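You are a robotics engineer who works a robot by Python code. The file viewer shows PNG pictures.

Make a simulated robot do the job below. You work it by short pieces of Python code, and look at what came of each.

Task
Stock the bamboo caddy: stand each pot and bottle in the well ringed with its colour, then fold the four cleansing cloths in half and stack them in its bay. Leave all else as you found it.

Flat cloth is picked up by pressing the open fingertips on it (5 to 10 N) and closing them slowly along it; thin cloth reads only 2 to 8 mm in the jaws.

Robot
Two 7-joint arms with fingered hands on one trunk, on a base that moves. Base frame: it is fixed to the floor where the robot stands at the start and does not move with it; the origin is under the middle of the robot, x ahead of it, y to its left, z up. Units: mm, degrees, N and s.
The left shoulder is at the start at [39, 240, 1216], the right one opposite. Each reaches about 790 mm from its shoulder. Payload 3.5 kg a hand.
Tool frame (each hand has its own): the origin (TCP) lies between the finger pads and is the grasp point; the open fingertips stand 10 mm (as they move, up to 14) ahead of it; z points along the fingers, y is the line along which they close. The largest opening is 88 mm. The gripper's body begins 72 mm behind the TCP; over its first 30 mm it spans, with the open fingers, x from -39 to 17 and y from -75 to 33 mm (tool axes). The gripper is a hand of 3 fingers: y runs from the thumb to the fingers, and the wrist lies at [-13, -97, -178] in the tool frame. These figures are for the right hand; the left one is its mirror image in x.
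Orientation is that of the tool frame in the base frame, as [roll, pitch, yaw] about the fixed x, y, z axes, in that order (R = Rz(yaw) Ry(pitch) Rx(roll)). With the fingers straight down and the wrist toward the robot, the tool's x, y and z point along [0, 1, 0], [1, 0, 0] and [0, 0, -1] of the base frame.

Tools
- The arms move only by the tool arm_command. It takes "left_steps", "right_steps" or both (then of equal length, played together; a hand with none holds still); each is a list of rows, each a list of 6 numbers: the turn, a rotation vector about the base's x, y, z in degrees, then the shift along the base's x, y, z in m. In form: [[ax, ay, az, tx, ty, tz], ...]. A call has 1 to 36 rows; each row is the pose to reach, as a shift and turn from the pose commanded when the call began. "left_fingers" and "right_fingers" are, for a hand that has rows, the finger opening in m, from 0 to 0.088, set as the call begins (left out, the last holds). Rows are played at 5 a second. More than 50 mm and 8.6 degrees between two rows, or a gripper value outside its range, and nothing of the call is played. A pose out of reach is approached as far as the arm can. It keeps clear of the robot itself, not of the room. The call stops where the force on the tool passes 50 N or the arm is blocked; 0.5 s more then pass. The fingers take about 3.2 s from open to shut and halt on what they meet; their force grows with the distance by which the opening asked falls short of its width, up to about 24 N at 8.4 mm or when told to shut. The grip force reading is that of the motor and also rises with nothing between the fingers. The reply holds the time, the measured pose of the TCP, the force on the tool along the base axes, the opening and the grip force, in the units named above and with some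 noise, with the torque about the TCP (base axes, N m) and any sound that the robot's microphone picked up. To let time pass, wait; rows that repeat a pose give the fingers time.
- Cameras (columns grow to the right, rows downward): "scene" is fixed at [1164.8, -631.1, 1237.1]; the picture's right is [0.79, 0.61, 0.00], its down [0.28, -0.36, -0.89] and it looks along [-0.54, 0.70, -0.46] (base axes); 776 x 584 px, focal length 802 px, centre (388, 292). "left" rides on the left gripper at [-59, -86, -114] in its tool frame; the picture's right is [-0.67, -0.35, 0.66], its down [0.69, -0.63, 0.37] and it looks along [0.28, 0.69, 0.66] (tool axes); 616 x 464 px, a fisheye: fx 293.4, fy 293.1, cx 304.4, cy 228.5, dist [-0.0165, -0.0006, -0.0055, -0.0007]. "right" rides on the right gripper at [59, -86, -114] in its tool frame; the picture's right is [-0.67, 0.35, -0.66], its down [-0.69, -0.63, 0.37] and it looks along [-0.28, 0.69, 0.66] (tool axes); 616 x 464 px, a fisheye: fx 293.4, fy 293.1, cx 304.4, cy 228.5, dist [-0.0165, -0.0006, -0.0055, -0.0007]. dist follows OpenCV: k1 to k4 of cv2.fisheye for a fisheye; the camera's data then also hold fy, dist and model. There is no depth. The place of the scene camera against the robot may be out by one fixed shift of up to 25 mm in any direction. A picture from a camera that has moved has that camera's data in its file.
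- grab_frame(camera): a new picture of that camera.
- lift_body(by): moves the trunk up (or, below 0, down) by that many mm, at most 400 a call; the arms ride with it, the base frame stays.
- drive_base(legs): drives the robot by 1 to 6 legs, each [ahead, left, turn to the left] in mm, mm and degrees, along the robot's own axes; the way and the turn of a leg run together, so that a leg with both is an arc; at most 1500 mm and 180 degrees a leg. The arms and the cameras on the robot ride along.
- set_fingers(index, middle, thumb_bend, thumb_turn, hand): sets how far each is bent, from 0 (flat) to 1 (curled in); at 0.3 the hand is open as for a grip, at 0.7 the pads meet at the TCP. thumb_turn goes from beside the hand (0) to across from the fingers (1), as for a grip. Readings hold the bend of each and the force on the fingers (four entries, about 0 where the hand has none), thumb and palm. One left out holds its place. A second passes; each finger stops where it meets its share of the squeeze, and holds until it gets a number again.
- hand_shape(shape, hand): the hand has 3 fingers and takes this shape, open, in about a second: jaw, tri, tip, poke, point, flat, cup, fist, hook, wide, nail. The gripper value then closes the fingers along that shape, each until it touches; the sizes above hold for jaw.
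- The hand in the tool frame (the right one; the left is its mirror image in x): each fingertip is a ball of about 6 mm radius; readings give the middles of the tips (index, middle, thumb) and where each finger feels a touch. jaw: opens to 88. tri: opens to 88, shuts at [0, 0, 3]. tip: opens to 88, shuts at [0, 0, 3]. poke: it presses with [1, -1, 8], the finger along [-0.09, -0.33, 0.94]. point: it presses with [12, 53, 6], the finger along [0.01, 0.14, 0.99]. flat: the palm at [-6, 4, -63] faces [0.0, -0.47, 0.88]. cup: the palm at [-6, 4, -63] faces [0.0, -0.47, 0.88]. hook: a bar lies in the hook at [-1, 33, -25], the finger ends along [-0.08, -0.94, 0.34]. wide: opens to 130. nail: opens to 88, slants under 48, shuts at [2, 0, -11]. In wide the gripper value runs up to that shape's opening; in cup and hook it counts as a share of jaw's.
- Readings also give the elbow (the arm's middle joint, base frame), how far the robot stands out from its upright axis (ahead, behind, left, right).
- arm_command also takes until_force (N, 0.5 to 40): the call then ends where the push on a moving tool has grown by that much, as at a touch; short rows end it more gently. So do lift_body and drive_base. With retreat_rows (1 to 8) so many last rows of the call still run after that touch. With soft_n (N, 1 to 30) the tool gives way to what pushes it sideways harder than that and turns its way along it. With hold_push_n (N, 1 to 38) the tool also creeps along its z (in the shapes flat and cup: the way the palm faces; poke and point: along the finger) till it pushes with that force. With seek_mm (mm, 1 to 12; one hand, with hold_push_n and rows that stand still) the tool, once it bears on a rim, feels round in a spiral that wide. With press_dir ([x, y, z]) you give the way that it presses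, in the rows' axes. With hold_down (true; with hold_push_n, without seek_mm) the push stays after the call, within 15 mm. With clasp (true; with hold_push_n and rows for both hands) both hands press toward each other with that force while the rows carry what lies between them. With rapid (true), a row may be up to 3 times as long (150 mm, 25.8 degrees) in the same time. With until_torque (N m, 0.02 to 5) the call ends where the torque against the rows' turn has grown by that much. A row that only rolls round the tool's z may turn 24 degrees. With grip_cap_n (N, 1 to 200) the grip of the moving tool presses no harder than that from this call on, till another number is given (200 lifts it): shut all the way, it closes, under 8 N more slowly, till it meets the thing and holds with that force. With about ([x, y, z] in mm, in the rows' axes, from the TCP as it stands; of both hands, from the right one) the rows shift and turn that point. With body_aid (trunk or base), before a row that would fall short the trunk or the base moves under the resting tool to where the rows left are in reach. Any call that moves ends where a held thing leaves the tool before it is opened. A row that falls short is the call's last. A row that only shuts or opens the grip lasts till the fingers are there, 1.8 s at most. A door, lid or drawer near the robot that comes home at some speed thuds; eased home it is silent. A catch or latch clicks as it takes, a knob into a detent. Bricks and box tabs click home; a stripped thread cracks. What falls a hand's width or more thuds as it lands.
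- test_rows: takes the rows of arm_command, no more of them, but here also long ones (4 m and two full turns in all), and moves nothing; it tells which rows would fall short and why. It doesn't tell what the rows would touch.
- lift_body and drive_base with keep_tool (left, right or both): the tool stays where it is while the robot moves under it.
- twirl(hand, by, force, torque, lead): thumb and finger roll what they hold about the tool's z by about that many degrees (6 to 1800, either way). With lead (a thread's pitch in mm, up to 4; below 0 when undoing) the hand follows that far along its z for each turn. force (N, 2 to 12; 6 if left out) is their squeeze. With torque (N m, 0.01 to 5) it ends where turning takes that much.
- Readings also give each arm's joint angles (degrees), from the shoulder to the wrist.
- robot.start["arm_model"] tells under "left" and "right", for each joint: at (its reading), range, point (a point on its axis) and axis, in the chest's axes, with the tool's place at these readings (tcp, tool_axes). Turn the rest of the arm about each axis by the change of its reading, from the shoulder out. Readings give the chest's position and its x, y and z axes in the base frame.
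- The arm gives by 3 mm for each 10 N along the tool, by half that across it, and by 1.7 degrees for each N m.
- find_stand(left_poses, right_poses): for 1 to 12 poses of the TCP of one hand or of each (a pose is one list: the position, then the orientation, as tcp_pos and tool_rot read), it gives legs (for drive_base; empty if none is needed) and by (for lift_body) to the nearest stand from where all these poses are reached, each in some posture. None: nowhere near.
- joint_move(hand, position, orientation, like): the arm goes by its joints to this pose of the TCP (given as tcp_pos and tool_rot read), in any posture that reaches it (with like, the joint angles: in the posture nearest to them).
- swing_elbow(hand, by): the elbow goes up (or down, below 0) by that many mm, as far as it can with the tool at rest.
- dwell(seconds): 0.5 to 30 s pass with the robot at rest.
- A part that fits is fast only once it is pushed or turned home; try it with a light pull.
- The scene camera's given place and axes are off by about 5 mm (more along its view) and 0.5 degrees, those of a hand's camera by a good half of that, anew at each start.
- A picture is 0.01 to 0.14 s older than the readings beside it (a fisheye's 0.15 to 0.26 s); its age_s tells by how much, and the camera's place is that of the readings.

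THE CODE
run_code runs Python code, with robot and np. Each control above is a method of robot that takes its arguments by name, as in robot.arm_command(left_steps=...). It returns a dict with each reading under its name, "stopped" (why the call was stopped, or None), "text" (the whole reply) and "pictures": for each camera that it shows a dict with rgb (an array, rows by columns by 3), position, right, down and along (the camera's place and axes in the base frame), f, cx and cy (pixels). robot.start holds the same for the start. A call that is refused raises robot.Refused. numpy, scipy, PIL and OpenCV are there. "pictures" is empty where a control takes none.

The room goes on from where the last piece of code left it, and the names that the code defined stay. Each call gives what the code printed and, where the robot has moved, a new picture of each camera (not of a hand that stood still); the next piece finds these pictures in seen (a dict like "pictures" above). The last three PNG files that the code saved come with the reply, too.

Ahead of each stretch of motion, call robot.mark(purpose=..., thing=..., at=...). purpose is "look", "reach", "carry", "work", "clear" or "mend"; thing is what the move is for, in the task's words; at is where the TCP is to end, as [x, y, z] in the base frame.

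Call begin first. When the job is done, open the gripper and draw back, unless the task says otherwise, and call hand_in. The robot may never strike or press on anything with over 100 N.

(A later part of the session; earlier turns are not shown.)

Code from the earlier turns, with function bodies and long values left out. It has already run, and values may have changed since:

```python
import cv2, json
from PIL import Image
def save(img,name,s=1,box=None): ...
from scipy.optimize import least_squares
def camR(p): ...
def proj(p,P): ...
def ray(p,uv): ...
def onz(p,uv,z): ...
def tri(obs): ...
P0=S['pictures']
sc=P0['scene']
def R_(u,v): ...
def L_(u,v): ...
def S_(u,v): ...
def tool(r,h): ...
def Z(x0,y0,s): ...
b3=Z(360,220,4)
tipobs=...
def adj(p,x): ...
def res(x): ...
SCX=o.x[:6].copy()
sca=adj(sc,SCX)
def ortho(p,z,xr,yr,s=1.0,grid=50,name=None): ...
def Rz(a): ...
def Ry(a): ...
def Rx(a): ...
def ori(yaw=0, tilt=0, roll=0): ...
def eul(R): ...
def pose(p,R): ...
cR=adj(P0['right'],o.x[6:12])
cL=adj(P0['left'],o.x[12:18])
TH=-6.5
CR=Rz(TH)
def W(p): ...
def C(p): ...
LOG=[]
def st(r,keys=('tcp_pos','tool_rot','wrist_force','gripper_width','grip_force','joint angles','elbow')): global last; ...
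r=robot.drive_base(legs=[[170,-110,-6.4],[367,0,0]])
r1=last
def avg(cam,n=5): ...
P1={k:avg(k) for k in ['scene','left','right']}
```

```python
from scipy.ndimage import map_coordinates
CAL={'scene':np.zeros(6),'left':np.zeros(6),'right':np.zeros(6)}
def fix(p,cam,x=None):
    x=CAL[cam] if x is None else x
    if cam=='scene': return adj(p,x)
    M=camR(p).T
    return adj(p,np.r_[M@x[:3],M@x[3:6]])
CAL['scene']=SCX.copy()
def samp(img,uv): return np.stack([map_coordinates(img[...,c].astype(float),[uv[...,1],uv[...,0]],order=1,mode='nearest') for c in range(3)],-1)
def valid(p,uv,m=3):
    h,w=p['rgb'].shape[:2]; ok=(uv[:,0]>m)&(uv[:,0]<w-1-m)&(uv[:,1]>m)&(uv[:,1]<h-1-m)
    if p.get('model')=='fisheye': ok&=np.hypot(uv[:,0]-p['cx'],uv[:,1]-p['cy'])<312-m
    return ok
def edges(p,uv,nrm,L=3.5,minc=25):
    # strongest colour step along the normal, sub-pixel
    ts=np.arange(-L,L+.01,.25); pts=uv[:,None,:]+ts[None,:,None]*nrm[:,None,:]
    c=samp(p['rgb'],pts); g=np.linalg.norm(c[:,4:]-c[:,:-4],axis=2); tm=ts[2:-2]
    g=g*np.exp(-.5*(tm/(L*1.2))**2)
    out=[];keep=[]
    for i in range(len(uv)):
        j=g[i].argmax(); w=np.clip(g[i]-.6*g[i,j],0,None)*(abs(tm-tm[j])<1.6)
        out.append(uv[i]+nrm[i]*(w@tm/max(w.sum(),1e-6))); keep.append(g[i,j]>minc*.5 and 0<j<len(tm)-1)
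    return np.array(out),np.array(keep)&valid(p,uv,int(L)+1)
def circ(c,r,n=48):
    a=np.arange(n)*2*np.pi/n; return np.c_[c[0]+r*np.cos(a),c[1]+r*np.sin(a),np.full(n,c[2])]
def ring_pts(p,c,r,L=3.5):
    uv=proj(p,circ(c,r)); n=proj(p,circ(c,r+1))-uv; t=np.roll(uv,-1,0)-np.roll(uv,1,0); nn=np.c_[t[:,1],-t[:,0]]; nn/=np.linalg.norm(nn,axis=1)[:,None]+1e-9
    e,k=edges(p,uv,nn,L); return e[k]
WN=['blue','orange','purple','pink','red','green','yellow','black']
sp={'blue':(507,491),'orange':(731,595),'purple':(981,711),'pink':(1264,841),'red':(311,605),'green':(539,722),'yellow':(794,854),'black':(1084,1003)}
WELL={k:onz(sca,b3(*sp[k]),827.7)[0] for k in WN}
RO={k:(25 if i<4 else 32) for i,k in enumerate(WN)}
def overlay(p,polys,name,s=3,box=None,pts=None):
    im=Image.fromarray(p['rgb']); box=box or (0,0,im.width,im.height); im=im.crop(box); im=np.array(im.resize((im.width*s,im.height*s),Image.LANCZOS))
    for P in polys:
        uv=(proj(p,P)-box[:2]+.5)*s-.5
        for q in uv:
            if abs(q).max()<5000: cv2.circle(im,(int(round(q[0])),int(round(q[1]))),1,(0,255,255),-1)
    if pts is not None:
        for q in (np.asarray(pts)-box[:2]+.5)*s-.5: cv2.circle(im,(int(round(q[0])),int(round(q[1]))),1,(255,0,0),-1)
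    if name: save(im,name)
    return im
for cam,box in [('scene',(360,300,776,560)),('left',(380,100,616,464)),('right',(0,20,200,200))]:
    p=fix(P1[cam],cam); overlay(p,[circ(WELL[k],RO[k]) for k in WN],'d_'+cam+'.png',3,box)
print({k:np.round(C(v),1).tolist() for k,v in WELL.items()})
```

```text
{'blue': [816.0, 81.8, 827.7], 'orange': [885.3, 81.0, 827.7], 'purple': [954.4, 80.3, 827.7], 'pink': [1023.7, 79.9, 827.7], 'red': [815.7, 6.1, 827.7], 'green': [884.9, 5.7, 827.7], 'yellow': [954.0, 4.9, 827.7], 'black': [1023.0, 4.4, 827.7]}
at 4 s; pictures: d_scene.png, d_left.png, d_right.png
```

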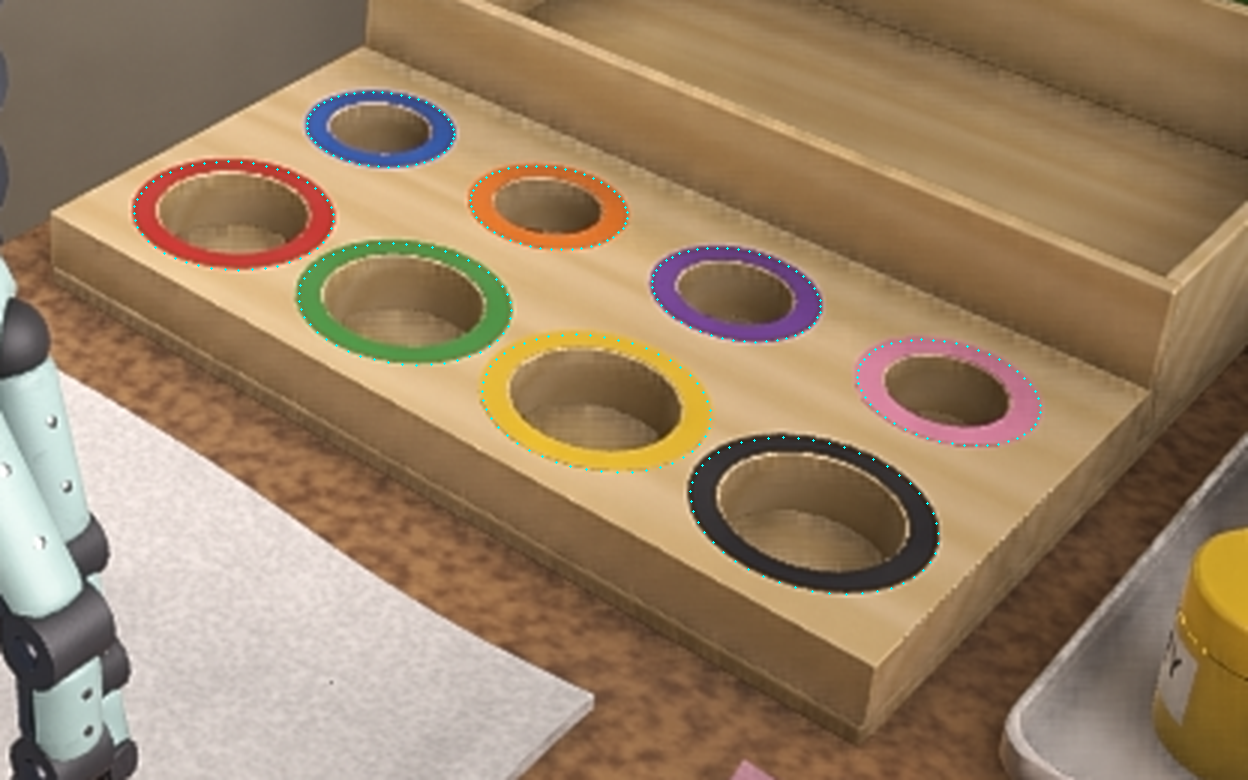

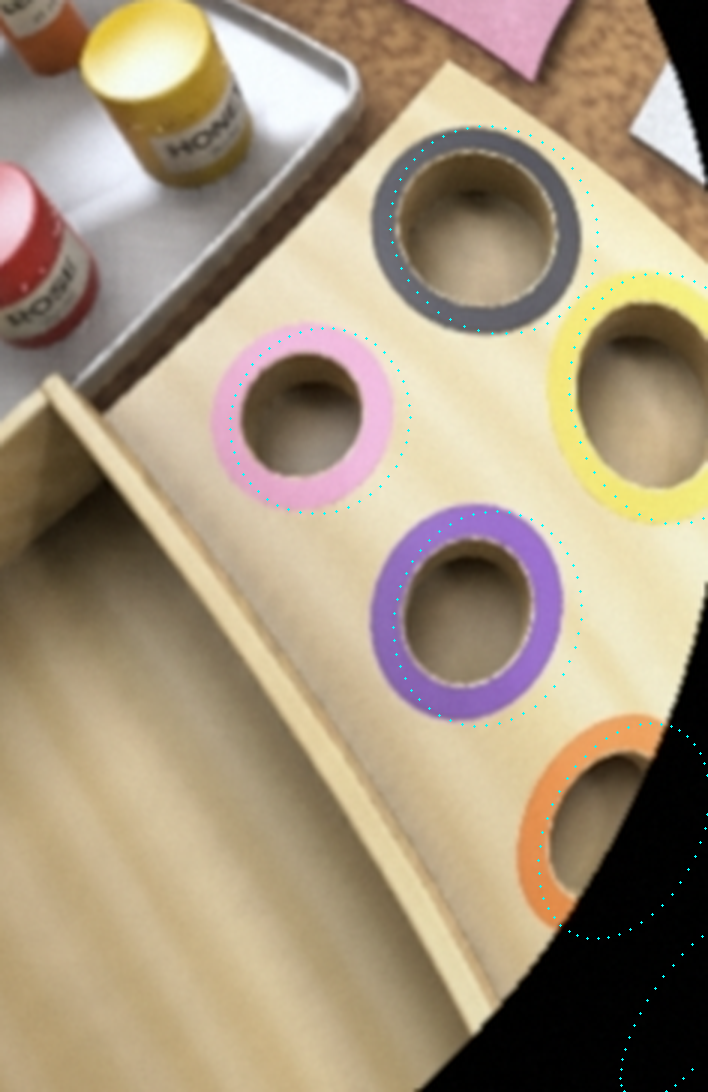

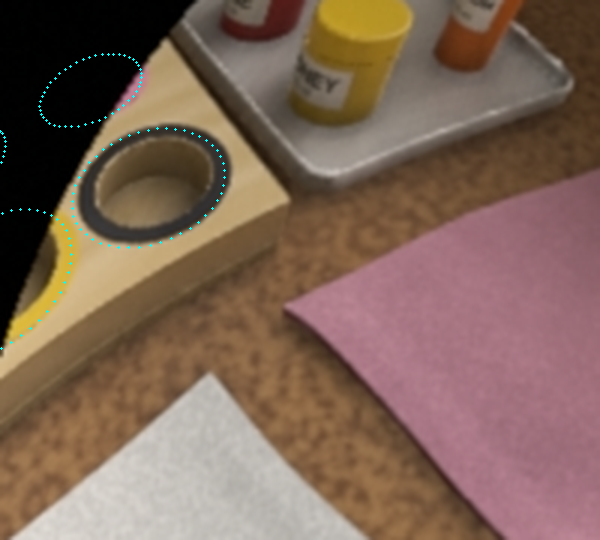

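```python
c1=Z(210,40,5); c2=Z(0,0,6); c3=Z(200,100,4)
SHOT={'s':('scene',P1['scene']),'l0':('left',P0['left']),'r0':('right',P0['right']),'l1':('left',P1['left']),'r1':('right',P1['right'])}
PT={'deckFR':{'s':b3(1166,1212),'l1':c3(1318,82),'r1':c2(580,520),'r0':R_(793,357)},
'bayFR':{'s':b3(1563,708),'l1':c3(793,497),'r0':R_(662,139),'l0':L_(468,50)},
'bayFL':{'l1':c3(188,1008),'l0':L_(238,264)},
'bayNR':{'s':b3(496,270),'r0':R_(380,136),'l0':L_(706,121)},
'bayNL':{'s':b3(890,74),'l0':L_(338,447)},
'deckNL':{'s':b3(488,381),'r0':R_(343,196),'l0':L_(757,183)},
'deckNR':{'s':b3(70,604),'r0':R_(573,465)},
'pinkNL':{'s':b3(992,1332),'l1':c3(1431,108),'r1':c2(568,738),'r0':R_(790,424)},
'whiteFL':{'s':b3(792,1248),'l1':c3(1560,178),'r1':c2(421,862),'r0':R_(778,445)},
'pinkFL':{'l1':c1(1037,82),'r1':c2(1315,400),'r0':R_(884,373)},
}
t1l,R1l=tool(r1,'left'); t1r,R1r=tool(r1,'right')
tl1=t1l+np.array(r1['left_fingertips'])@R1l.T; tr1=t1r+np.array(r1['right_fingertips'])@R1r.T
print(np.round(proj(P1['left'],tl1),1),np.round(proj(P1['right'],tr1),1),np.round(proj(sca,np.r_[tl1,tr1]),1))
def ballim(p,tips,box,name,s=10,r=6):
    pol=[]
    for T in tips:
        d=T-p['position']; d/=np.linalg.norm(d); a=np.cross(d,[0,0,1.]); a/=np.linalg.norm(a); b=np.cross(d,a); t=np.arange(30)*2*np.pi/30
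        pol.append(np.r_[T+r*(np.outer(np.cos(t),a)+np.outer(np.sin(t),b)),[T]])
    return overlay(p,pol,name,s,box)
a=ballim(P1['left'],tl1,(255,190,315,255),None); b=ballim(P1['left'],tl1,(325,330,385,395),None)
c=ballim(P1['right'],tr1,(295,190,355,255),None); d=ballim(P1['right'],tr1,(225,330,285,395),None)
save(np.vstack([np.hstack([a,b]),np.hstack([c,d])]),'e1.png')
p=fix(P1['scene'],'scene')
a=ballim(p,tl1,(670,235,730,295),None,8); b=ballim(p,tr1,(235,425,295,485),None,8); c=ballim(p,tr1,(355,524,415,584),None,8)
save(np.hstack([a,b,c]),'e2.png')
```

```text
[[294.9 219.9]
 [280.1 233.8]
 [358.7 364.2]] [[314.4 221.8]
 [328.  233.3]
 [247.9 364.5]] [[806.  311.7]
 [813.6 306.7]
 [695.6 272.1]
 [391.8 550.5]
 [378.  569.3]
 [263.8 465.6]]
at 4 s; pictures: e1.png, e2.png
```

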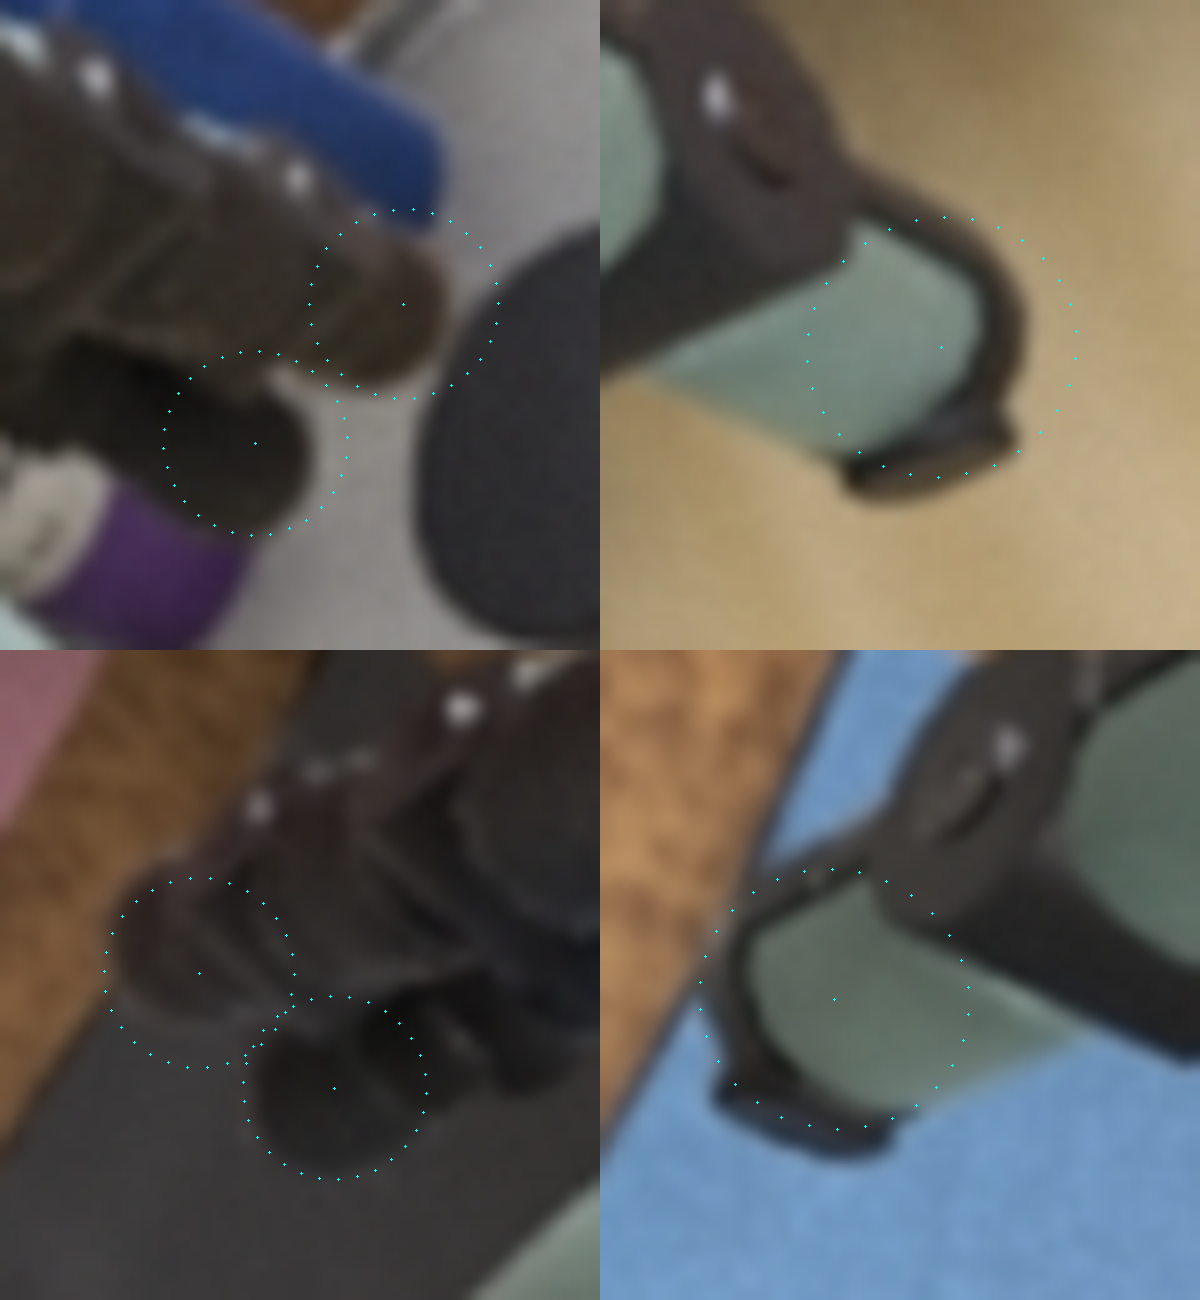

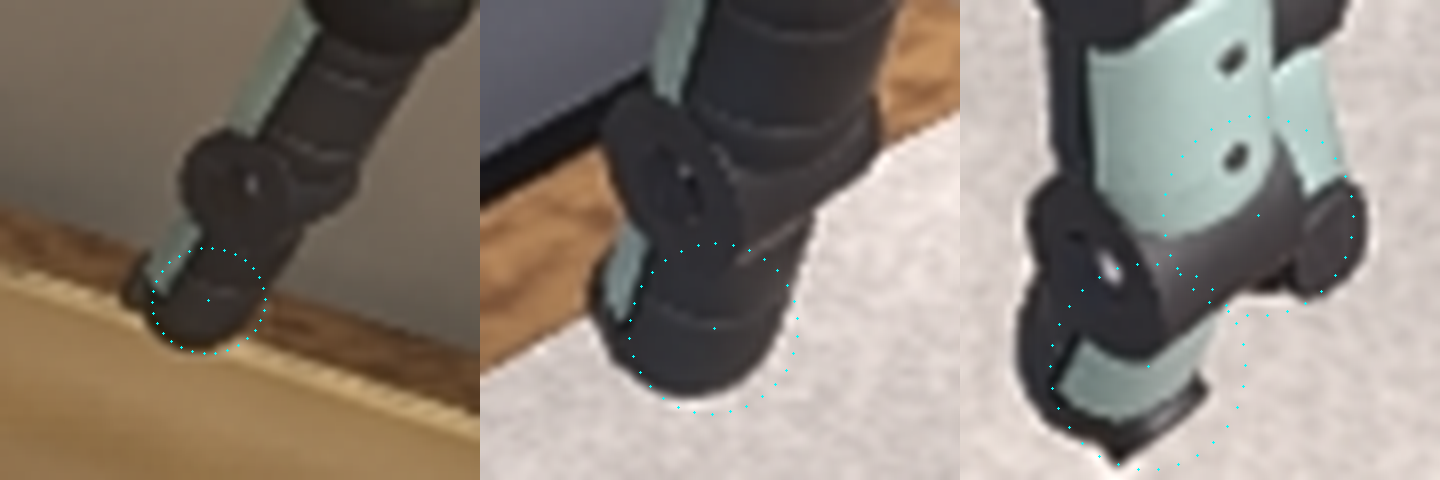

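```python
TIP=[('s',P,uv,1.2) for P,uv in tipobs]+[('s',tl1[2],(694.5,271.5),1.2),('s',tr1[2],(261.2,464.8),1.5),('s',tr1[1],(372.7,569.2),2.5)]
TIP+=[('l1',P,uv,1.0) for P,uv in zip(tl1,[(291.5,220.7),(278.3,235.7),(356,364.7)])]+[('r1',P,uv,1.2) for P,uv in zip(tr1,[(313.3,219.5),(327.3,234),(248,364.5)])]
RING={} # (shot,well)->pixels
CAMS=['scene','left','right']
WP=np.array([0,0,0,0,0,25,32.,827.7])
def shotcam(s,cal=None,sh=None):
    cam,p=SHOT[s]; q=fix(p,cam,None if cal is None else cal[cam])
    d=SH.get(s,np.zeros(6)) if sh is None else sh
    return adj(q,d) if cam!='scene' else q
SH={}; PX={}
def BA():
    global SH,PX,ZD
    hs=[s for s in SHOT if SHOT[s][0]!='scene']; ks=list(PT)
    for k in ks:
        if k not in PX: PX[k]=tri([(shotcam(s),uv) for s,uv in PT[k].items()])[0]
    x0=np.r_[np.concatenate([CAL[c] for c in CAMS]),np.concatenate([SH.get(s,np.zeros(6)) for s in hs]),np.concatenate([PX[k] for k in ks]),np.concatenate([WELL[k][:2] for k in WN]),WELL['blue'][2],RO['blue'],RO['red']]
    def un(x):
        cal={c:x[6*i:6*i+6] for i,c in enumerate(CAMS)}; j=18
        sh={s:x[j+6*i:j+6*i+6] for i,s in enumerate(hs)}; j+=6*len(hs)
        px={k:x[j+3*i:j+3*i+3] for i,k in enumerate(ks)}; j+=3*len(ks)
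        w={k:np.r_[x[j+2*i:j+2*i+2],x[-3]] for i,k in enumerate(WN)}
        return cal,sh,px,w,{k:(x[-2] if i<4 else x[-1]) for i,k in enumerate(WN)}
    def res(x,det=False):
        cal,sh,px,w,ro=un(x); cs={s:shotcam(s,cal,sh.get(s)) for s in SHOT}
        r={'pri':np.r_[cal['scene'][:3]/15,cal['scene'][3:]/.4,cal['left'][:3]/2,cal['left'][3:]/.3,cal['right'][:3]/2,cal['right'][3:]/.3]}
        r['sh']=np.concatenate([np.r_[sh[s][:3]/.6,sh[s][3:]/.1] for s in hs])
        r['tip']=np.concatenate([(proj(fix(SHOT[s][1],SHOT[s][0],cal[SHOT[s][0]]),P)[0]-uv)/sg for s,P,uv,sg in TIP])
        for k in ks: r[k]=np.concatenate([(proj(cs[s],px[k])[0]-uv)/.7 for s,uv in PT[k].items()])
        r['flat']=np.array([px[k][2]-w['blue'][2] for k in ks if k.startswith('deck')]+[px[k][2]-px['bayFR'][2] for k in ks if k.startswith('bay')])/.5
        for (s,k),uv in RING.items():
            X=onz(cs[s],uv,w[k][2]); dist=np.linalg.norm(w[k]-cs[s]['position'])
            r[s+k]=(np.linalg.norm(X[:,:2]-w[k][:2],axis=1)-ro[k])/(dist/cs[s]['f']*1.5)
        return r if det else np.concatenate(list(r.values()))
    o=least_squares(res,x0,loss='soft_l1',f_scale=1.5)
    cal,SH,PX,w,ro=un(o.x); CAL.update(cal); WELL.update(w); RO.update(ro)
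    print('cost',round(o.cost,1),{k:round(float(np.sqrt(np.mean(v**2))),2) for k,v in res(o.x,True).items() if len(v)})
    print({k:np.round(v,2).tolist() for k,v in CAL.items()})
for k in WN: RING[('s',k)]=ring_pts(shotcam('s'),WELL[k],RO[k],2.5)
BA()
for it in range(2):
    for s,ks in [('s',WN),('l1',['black','pink','purple','yellow','orange']),('r1',['black'])]:
        for k in ks: RING[(s,k)]=ring_pts(shotcam(s),WELL[k],RO[k],2.5)
    BA()
print({k:np.round(C(v),1).tolist() for k,v in WELL.items()},RO); print({k:np.round(C(v),1).tolist() for k,v in PX.items()}); print({k:np.round(v,2).tolist() for k,v in SH.items()})
overlay(shotcam('l1'),[circ(WELL[k],RO[k]) for k in WN]+[circ(WELL[k],RO[k]-8.5) for k in WN],'d_left.png',4,(400,110,616,420));
```

```text
cost 22.0 {'pri': 0.55, 'sh': 0.29, 'tip': 0.75, 'deckFR': 0.64, 'bayFR': 0.9, 'bayFL': 0.23, 'bayNR': 0.31, 'bayNL': 0.25, 'deckNL': 0.45, 'deckNR': 0.17, 'pinkNL': 0.5, 'whiteFL': 0.53, 'pinkFL': 0.34, 'flat': 0.24, 'sblue': 0.14, 'sorange': 0.15, 'spurple': 0.11, 'spink': 0.17, 'sred': 0.12, 'sgreen': 0.13, 'syellow': 0.15, 'sblack': 0.11}
{'scene': [12.5, -1.41, 14.14, 0.14, -0.03, 0.16], 'left': [0.55, 0.04, -1.54, 0.3, 0.24, -0.25], 'right': [0.54, -0.11, -0.4, -0.1, -0.09, 0.16]}
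cost 25.5 {'pri': 0.58, 'sh': 0.37, 'tip': 0.8, 'deckFR': 0.72, 'bayFR': 0.73, 'bayFL': 0.23, 'bayNR': 0.29, 'bayNL': 0.24, 'deckNL': 0.39, 'deckNR': 0.37, 'pinkNL': 0.59, 'whiteFL': 0.48, 'pinkFL': 0.44, 'flat': 0.35, 'sblue': 0.14, 'sorange': 0.15, 'spurple': 0.12, 'spink': 0.15, 'sred': 0.11, 'sgreen': 0.14, 'syellow': 0.16, 'sblack': 0.13, 'l1black': 0.14, 'l1pink': 0.06, 'l1purple': 0.12, 'l1yellow': 0.14, 'l1orange': 0.15, 'r1black': 0.13}
{'scene': [12.5, -1.68, 13.92, 0.14, -0.02, 0.13], 'left': [0.41, -0.48, -2.38, 0.16, 0.26, -0.32], 'right': [0.48, 0.02, -0.18, -0.09, -0.05, 0.16]}
cost 26.6 {'pri': 0.6, 'sh': 0.39, 'tip': 0.82, 'deckFR': 0.74, 'bayFR': 0.7, 'bayFL': 0.24, 'bayNR': 0.3, 'bayNL': 0.24, 'deckNL': 0.39, 'deckNR': 0.41, 'pinkNL': 0.59, 'whiteFL': 0.5, 'pinkFL': 0.47, 'flat': 0.38, 'sblue': 0.14, 'sorange': 0.15, 'spurple': 0.12, 'spink': 0.14, 'sred': 0.12, 'sgreen': 0.15, 'syellow': 0.16, 'sblack': 0.13, 'l1black': 0.14, 'l1pink': 0.09, 'l1purple': 0.1, 'l1yellow': 0.14, 'l1orange': 0.11, 'r1black': 0.14}
{'scene': [12.46, -1.69, 13.73, 0.15, -0.01, 0.12], 'left': [0.36, -0.6, -2.6, 0.13, 0.27, -0.34], 'right': [0.46, 0.02, -0.15, -0.1, -0.04, 0.17]}
{'blue': [818.8, 80.8, 828.5], 'orange': [887.9, 80.3, 828.5], 'purple': [957.1, 79.8, 828.5], 'pink': [1026.1, 79.3, 828.5], 'red': [817.6, 6.2, 828.5], 'green': [886.8, 5.7, 828.5], 'yellow': [956.2, 4.9, 828.5], 'black': [1025.4, 4.5, 828.5]} {'blue': np.float64(25.63922966011444), 'orange': np.float64(25.63922966011444), 'purple': np.float64(25.63922966011444), 'pink': np.float64(25.63922966011444), 'red': np.float64(32.60529740978812), 'green': np.float64(32.60529740978812), 'yellow': np.float64(32.60529740978812), 'black': np.float64(32.60529740978812)}
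{'deckFR': [1066.3, -37.7, 828.1], 'bayFR': [1067.2, 121.5, 861.8], 'bayFL': [1068.8, 309.7, 861.8], 'bayNR': [778.4, 124.8, 861.8], 'bayNL': [781.6, 312.7, 861.8], 'deckNL': [779.5, 122.6, 828.6], 'deckNR': [776.3, -34.8, 828.3], 'pinkNL': [1049.5, -65.9, 805.6], 'whiteFL': [1010.7, -72.7, 805.4], 'pinkFL': [1284.1, -69.9, 805.7]}
{'l0': [0.04, -0.06, 0.18, -0.0, -0.05, -0.02], 'r0': [0.11, -0.12, 0.1, 0.01, -0.01, -0.04], 'l1': [-0.8, 0.06, 0.08, -0.03, 0.05, 0.06], 'r1': [-0.33, 0.04, -0.08, 0.0, 0.03, 0.03]}
at 4 s; pictures: d_left.png
```

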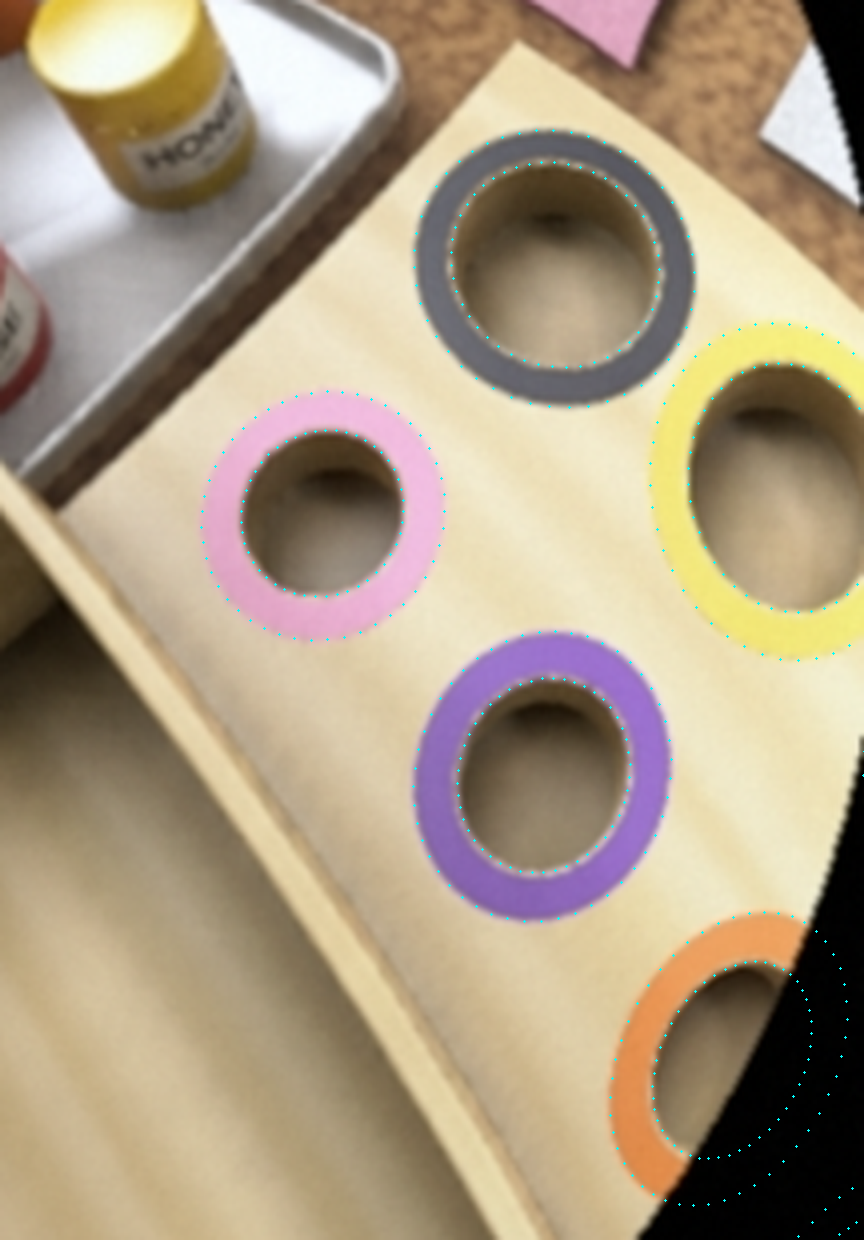

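```python
from scipy.spatial import ConvexHull
def hull(p,c,r,z0,z1,n=72,ax=None):
    if ax is None: P=np.r_[circ([c[0],c[1],z0],r,n),circ([c[0],c[1],z1],r,n)]
    else: P=np.r_[circ([c[0]+ax[0]*(z0-z1),c[1]+ax[1]*(z0-z1),z0],r,n),circ([c[0],c[1],z1],r,n)]
    uv=proj(p,P); return uv[ConvexHull(uv).vertices]
def resample(H,step=2.):
    Hc=np.r_[H,H[:1]]; s=np.r_[0,np.cumsum(np.linalg.norm(np.diff(Hc,axis=0),axis=1))]; t=np.arange(0,s[-1],step)
    q=np.c_[np.interp(t,s,Hc[:,0]),np.interp(t,s,Hc[:,1])]; d=np.roll(q,-1,0)-np.roll(q,1,0); n=np.c_[d[:,1],-d[:,0]]; return q,n/np.linalg.norm(n,axis=1)[:,None]
def sdist(H,pts):
    d=np.roll(H,-1,0)-H; n=np.c_[d[:,1],-d[:,0]]; n/=np.linalg.norm(n,axis=1)[:,None]+1e-12
    return ((pts[:,None,:]-H[None])*n[None]).sum(2).max(1)
def outline(p,c,parts,ax=None):
    Hs=[hull(p,c,*q,ax=ax) for q in parts]; Q=[];N=[]
    for i,H in enumerate(Hs):
        q,n=resample(H); k=np.ones(len(q),bool)
        for j,G in enumerate(Hs):
            if j!=i: k&=sdist(G,q)>1
        Q.append(q[k]);N.append(n[k])
    return np.concatenate(Q),np.concatenate(N)
def osd(p,c,parts,pts,ax=None): return np.min([sdist(hull(p,c,*q,ax=ax),pts) for q in parts],0)
def fitobj(cams,x0,model,prior,masks=None,its=(4,3,2.5)):
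    x=np.array(x0,float); x0=x.copy()
    for L in its:
        E=[]
        for i,p in enumerate(cams):
            q,n=outline(p,*model(x)); e,k=edges(p,q,n,L,14)
            if masks and masks[i] is not None: k&=masks[i](e)
            E.append(e[k])
        f=lambda y:np.concatenate([osd(p,*model(y)[:2],e,*model(y)[2:]) for p,e in zip(cams,E) if len(e)]+[(y-x0)/np.array(prior)])
        o=least_squares(f,x,loss='cauchy',f_scale=.5,diff_step=None,x_scale=np.minimum(prior,1)); x=o.x
    return x,E,float(np.median(abs(o.fun)))
def show(p,c,parts,E=None,pad=25,s=5,ax=None,size=None):
    q,_=outline(p,c,parts,ax); m=(q.min(0)+q.max(0))/2; h=size or int((q.max(0)-q.min(0)).max()/2+pad/2)
    box=(int(m[0]-h),int(m[1]-h),int(m[0]-h)+2*h,int(m[1]-h)+2*h); s=400/(2*h)
    im=np.array(Image.fromarray(p['rgb']).crop(box).resize((400,400),Image.LANCZOS))
    for pts,col in [(q,(0,255,255))]+([(E,(255,255,255))] if E is not None else []):
        for w in (pts-box[:2]+.5)*s-.5: cv2.circle(im,(int(round(w[0])),int(round(w[1]))),1,col,-1)
    return im
def sheet(ims,name,n=4):
    ims=list(ims)+[np.zeros_like(ims[0])]*((-len(ims))%n); save(np.vstack([np.hstack(ims[i:i+n]) for i in range(0,len(ims),n)]),name)
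l1=shotcam('l1'); rr1=shotcam('r1'); l0=shotcam('l0'); r0=shotcam('r0'); s_=shotcam('s')
Y,_=tri([(l1,c1(1093,380)),(rr1,c2(730,148))]); print(C(Y),_)
potm=lambda x:(x[:2],[(x[2],x[3],x[4])])
x,E,m=fitobj([l1,rr1,s_],[Y[0],Y[1],21,804,Y[2]],potm,[20,20,5,10,10]); print(C([*x[:2],0]),x[2:],m)
ims=[show(p,*potm(x),e) for p,e in zip([l1,rr1,s_],E)]
PR,PZ0,PZ1=x[2:]; OBJ={'yellow':x[:2].copy()}
for k,uv,cs in [('red',c1(808,670),[l1,rr1]),('black',c1(520,965),[l1]),('green',c3(158,1335),[l1,l0])]:
    X=onz(l1,uv,PZ1-(2 if k=='green' else 0))[0]
    x,E,m=fitobj(cs,[X[0],X[1],PR,PZ0,PZ1-(2 if k=='green' else 0)],potm,[20,20,.3,1,1]); print(k,C([*x[:2],0]),x[2:],m); OBJ[k]=x[:2].copy()
    ims+=[show(p,*potm(x),e) for p,e in zip(cs,E)]
sheet(ims,'f1.png')
```

```text
[1136.77356479   29.24958143  852.14475934] [0.2, 0.2]
[1135.94332078   29.51506831    0.        ] [ 22.41832998 805.29724376 853.43704538] 0.18737935192584335
red [1134.49881932  109.40563684    0.        ] [ 22.44894177 805.65837779 853.22281365] 0.14553142333959515
black [1133.59503351  189.05942646    0.        ] [ 22.31267835 805.44290443 852.9219258 ] 0.11062737722498917
green [998.23520977 376.46906476   0.        ] [ 22.20999758 801.67277197 849.73916236] 0.26472191892053676
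at 4 s; pictures: f1.png
```

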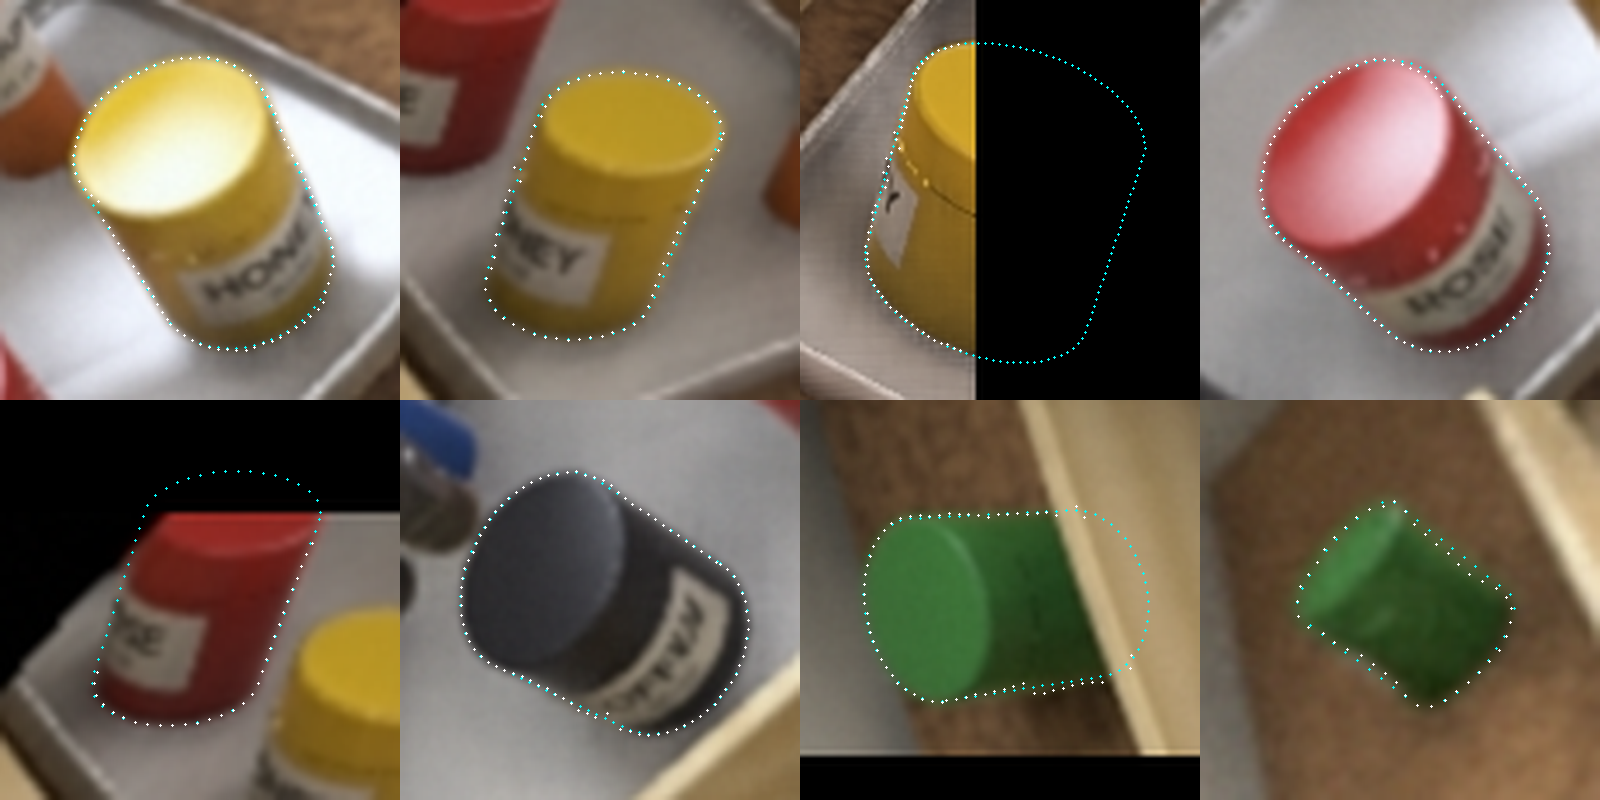

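```python
botm=lambda x:(x[:2],[(x[2],x[3],x[3]+x[4]),(x[5],x[3]+x[4]-5,x[3]+x[6])])
O,e_=tri([(l1,c1(755,128)),(r0,R_(866,210))]); print(C(O),e_)
x,E,m=fitobj([l1,rr1],[O[0],O[1],15,805,68,10,O[2]-805],botm,[20,20,3,2,10,3,10],its=(5,4,3,2.5)); print(C([*x[:2],0]),x[2:],m)
ims=[show(p,*botm(x),e) for p,e in zip([l1,rr1],E)]; BP=x[2:].copy(); OBJ['orange']=x[:2].copy()
for k,uv,z,cs in [('pink',c1(180,478),BP[1]-3.5,[l1,r0]),('blue',c1(150,692),BP[1],[l1,r0])]:
    X=onz(l1,uv,z+BP[4])[0]
    x,E,m=fitobj(cs,[X[0],X[1],BP[0],z,*BP[2:]],botm,[20,20,.2,.7,.5,.2,.5],its=(4,3,2.5)); print(k,C([*x[:2],0]),x[2:],m); OBJ[k]=x[:2].copy()
    ims+=[show(p,*botm(x),e) for p,e in zip(cs,E)]
X=onz(l1,c1(315,1045),BP[1])[0]; print(C(X))
x,E,m=fitobj([l1,l0],[X[0],X[1],*BP],botm,[20,20,.2,.7,.5,.2,.5],its=(4,3,2.5)); print('purple',C([*x[:2],0]),x[2:],m); OBJ['purple']=x[:2].copy()
ims+=[show(p,*botm(x),e) for p,e in zip([l1,l0],E)]
sheet(ims,'f1.png')
def orthoC(p,z,ur,vr,s=1.0,grid=50,name=None):
    q=dict(p); q['position']=C(p['position'])
    for k in ['right','down','along']: q[k]=C(p[k])
    return ortho(q,z,ur,vr,s,grid,name)
orthoC(rr1,805,(700,1450),(-750,150),1.5,name='o2.png');
orthoC(l1,802,(800,1500),(-350,550),1.5,name='o3.png');
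```

```text
[1220.18951876   29.83968545  894.44152408] [1.0, 1.0]
[1218.70215166   30.49723722    0.        ] [ 15.48022655 805.30948587  64.94200737  10.49754733  89.39721637] 0.2661802609146584
pink [1324.4811694   189.94737412    0.        ] [ 15.77406952 801.7700921   64.8892019   10.490069    89.35051308] 0.2215694198315099
blue [1239.75213648  220.28186752    0.        ] [ 15.43521456 805.19633803  64.83375604   8.92422254  89.37998526] 0.4097838069021216
[1210.03757265  270.48163968  805.30948587]
purple [1219.61120553  269.62563805    0.        ] [ 15.46794797 800.86729691  64.90739979  10.40932495  89.27199088] 0.39525696414749856
at 4 s; pictures: f1.png, o2.png, o3.png
```

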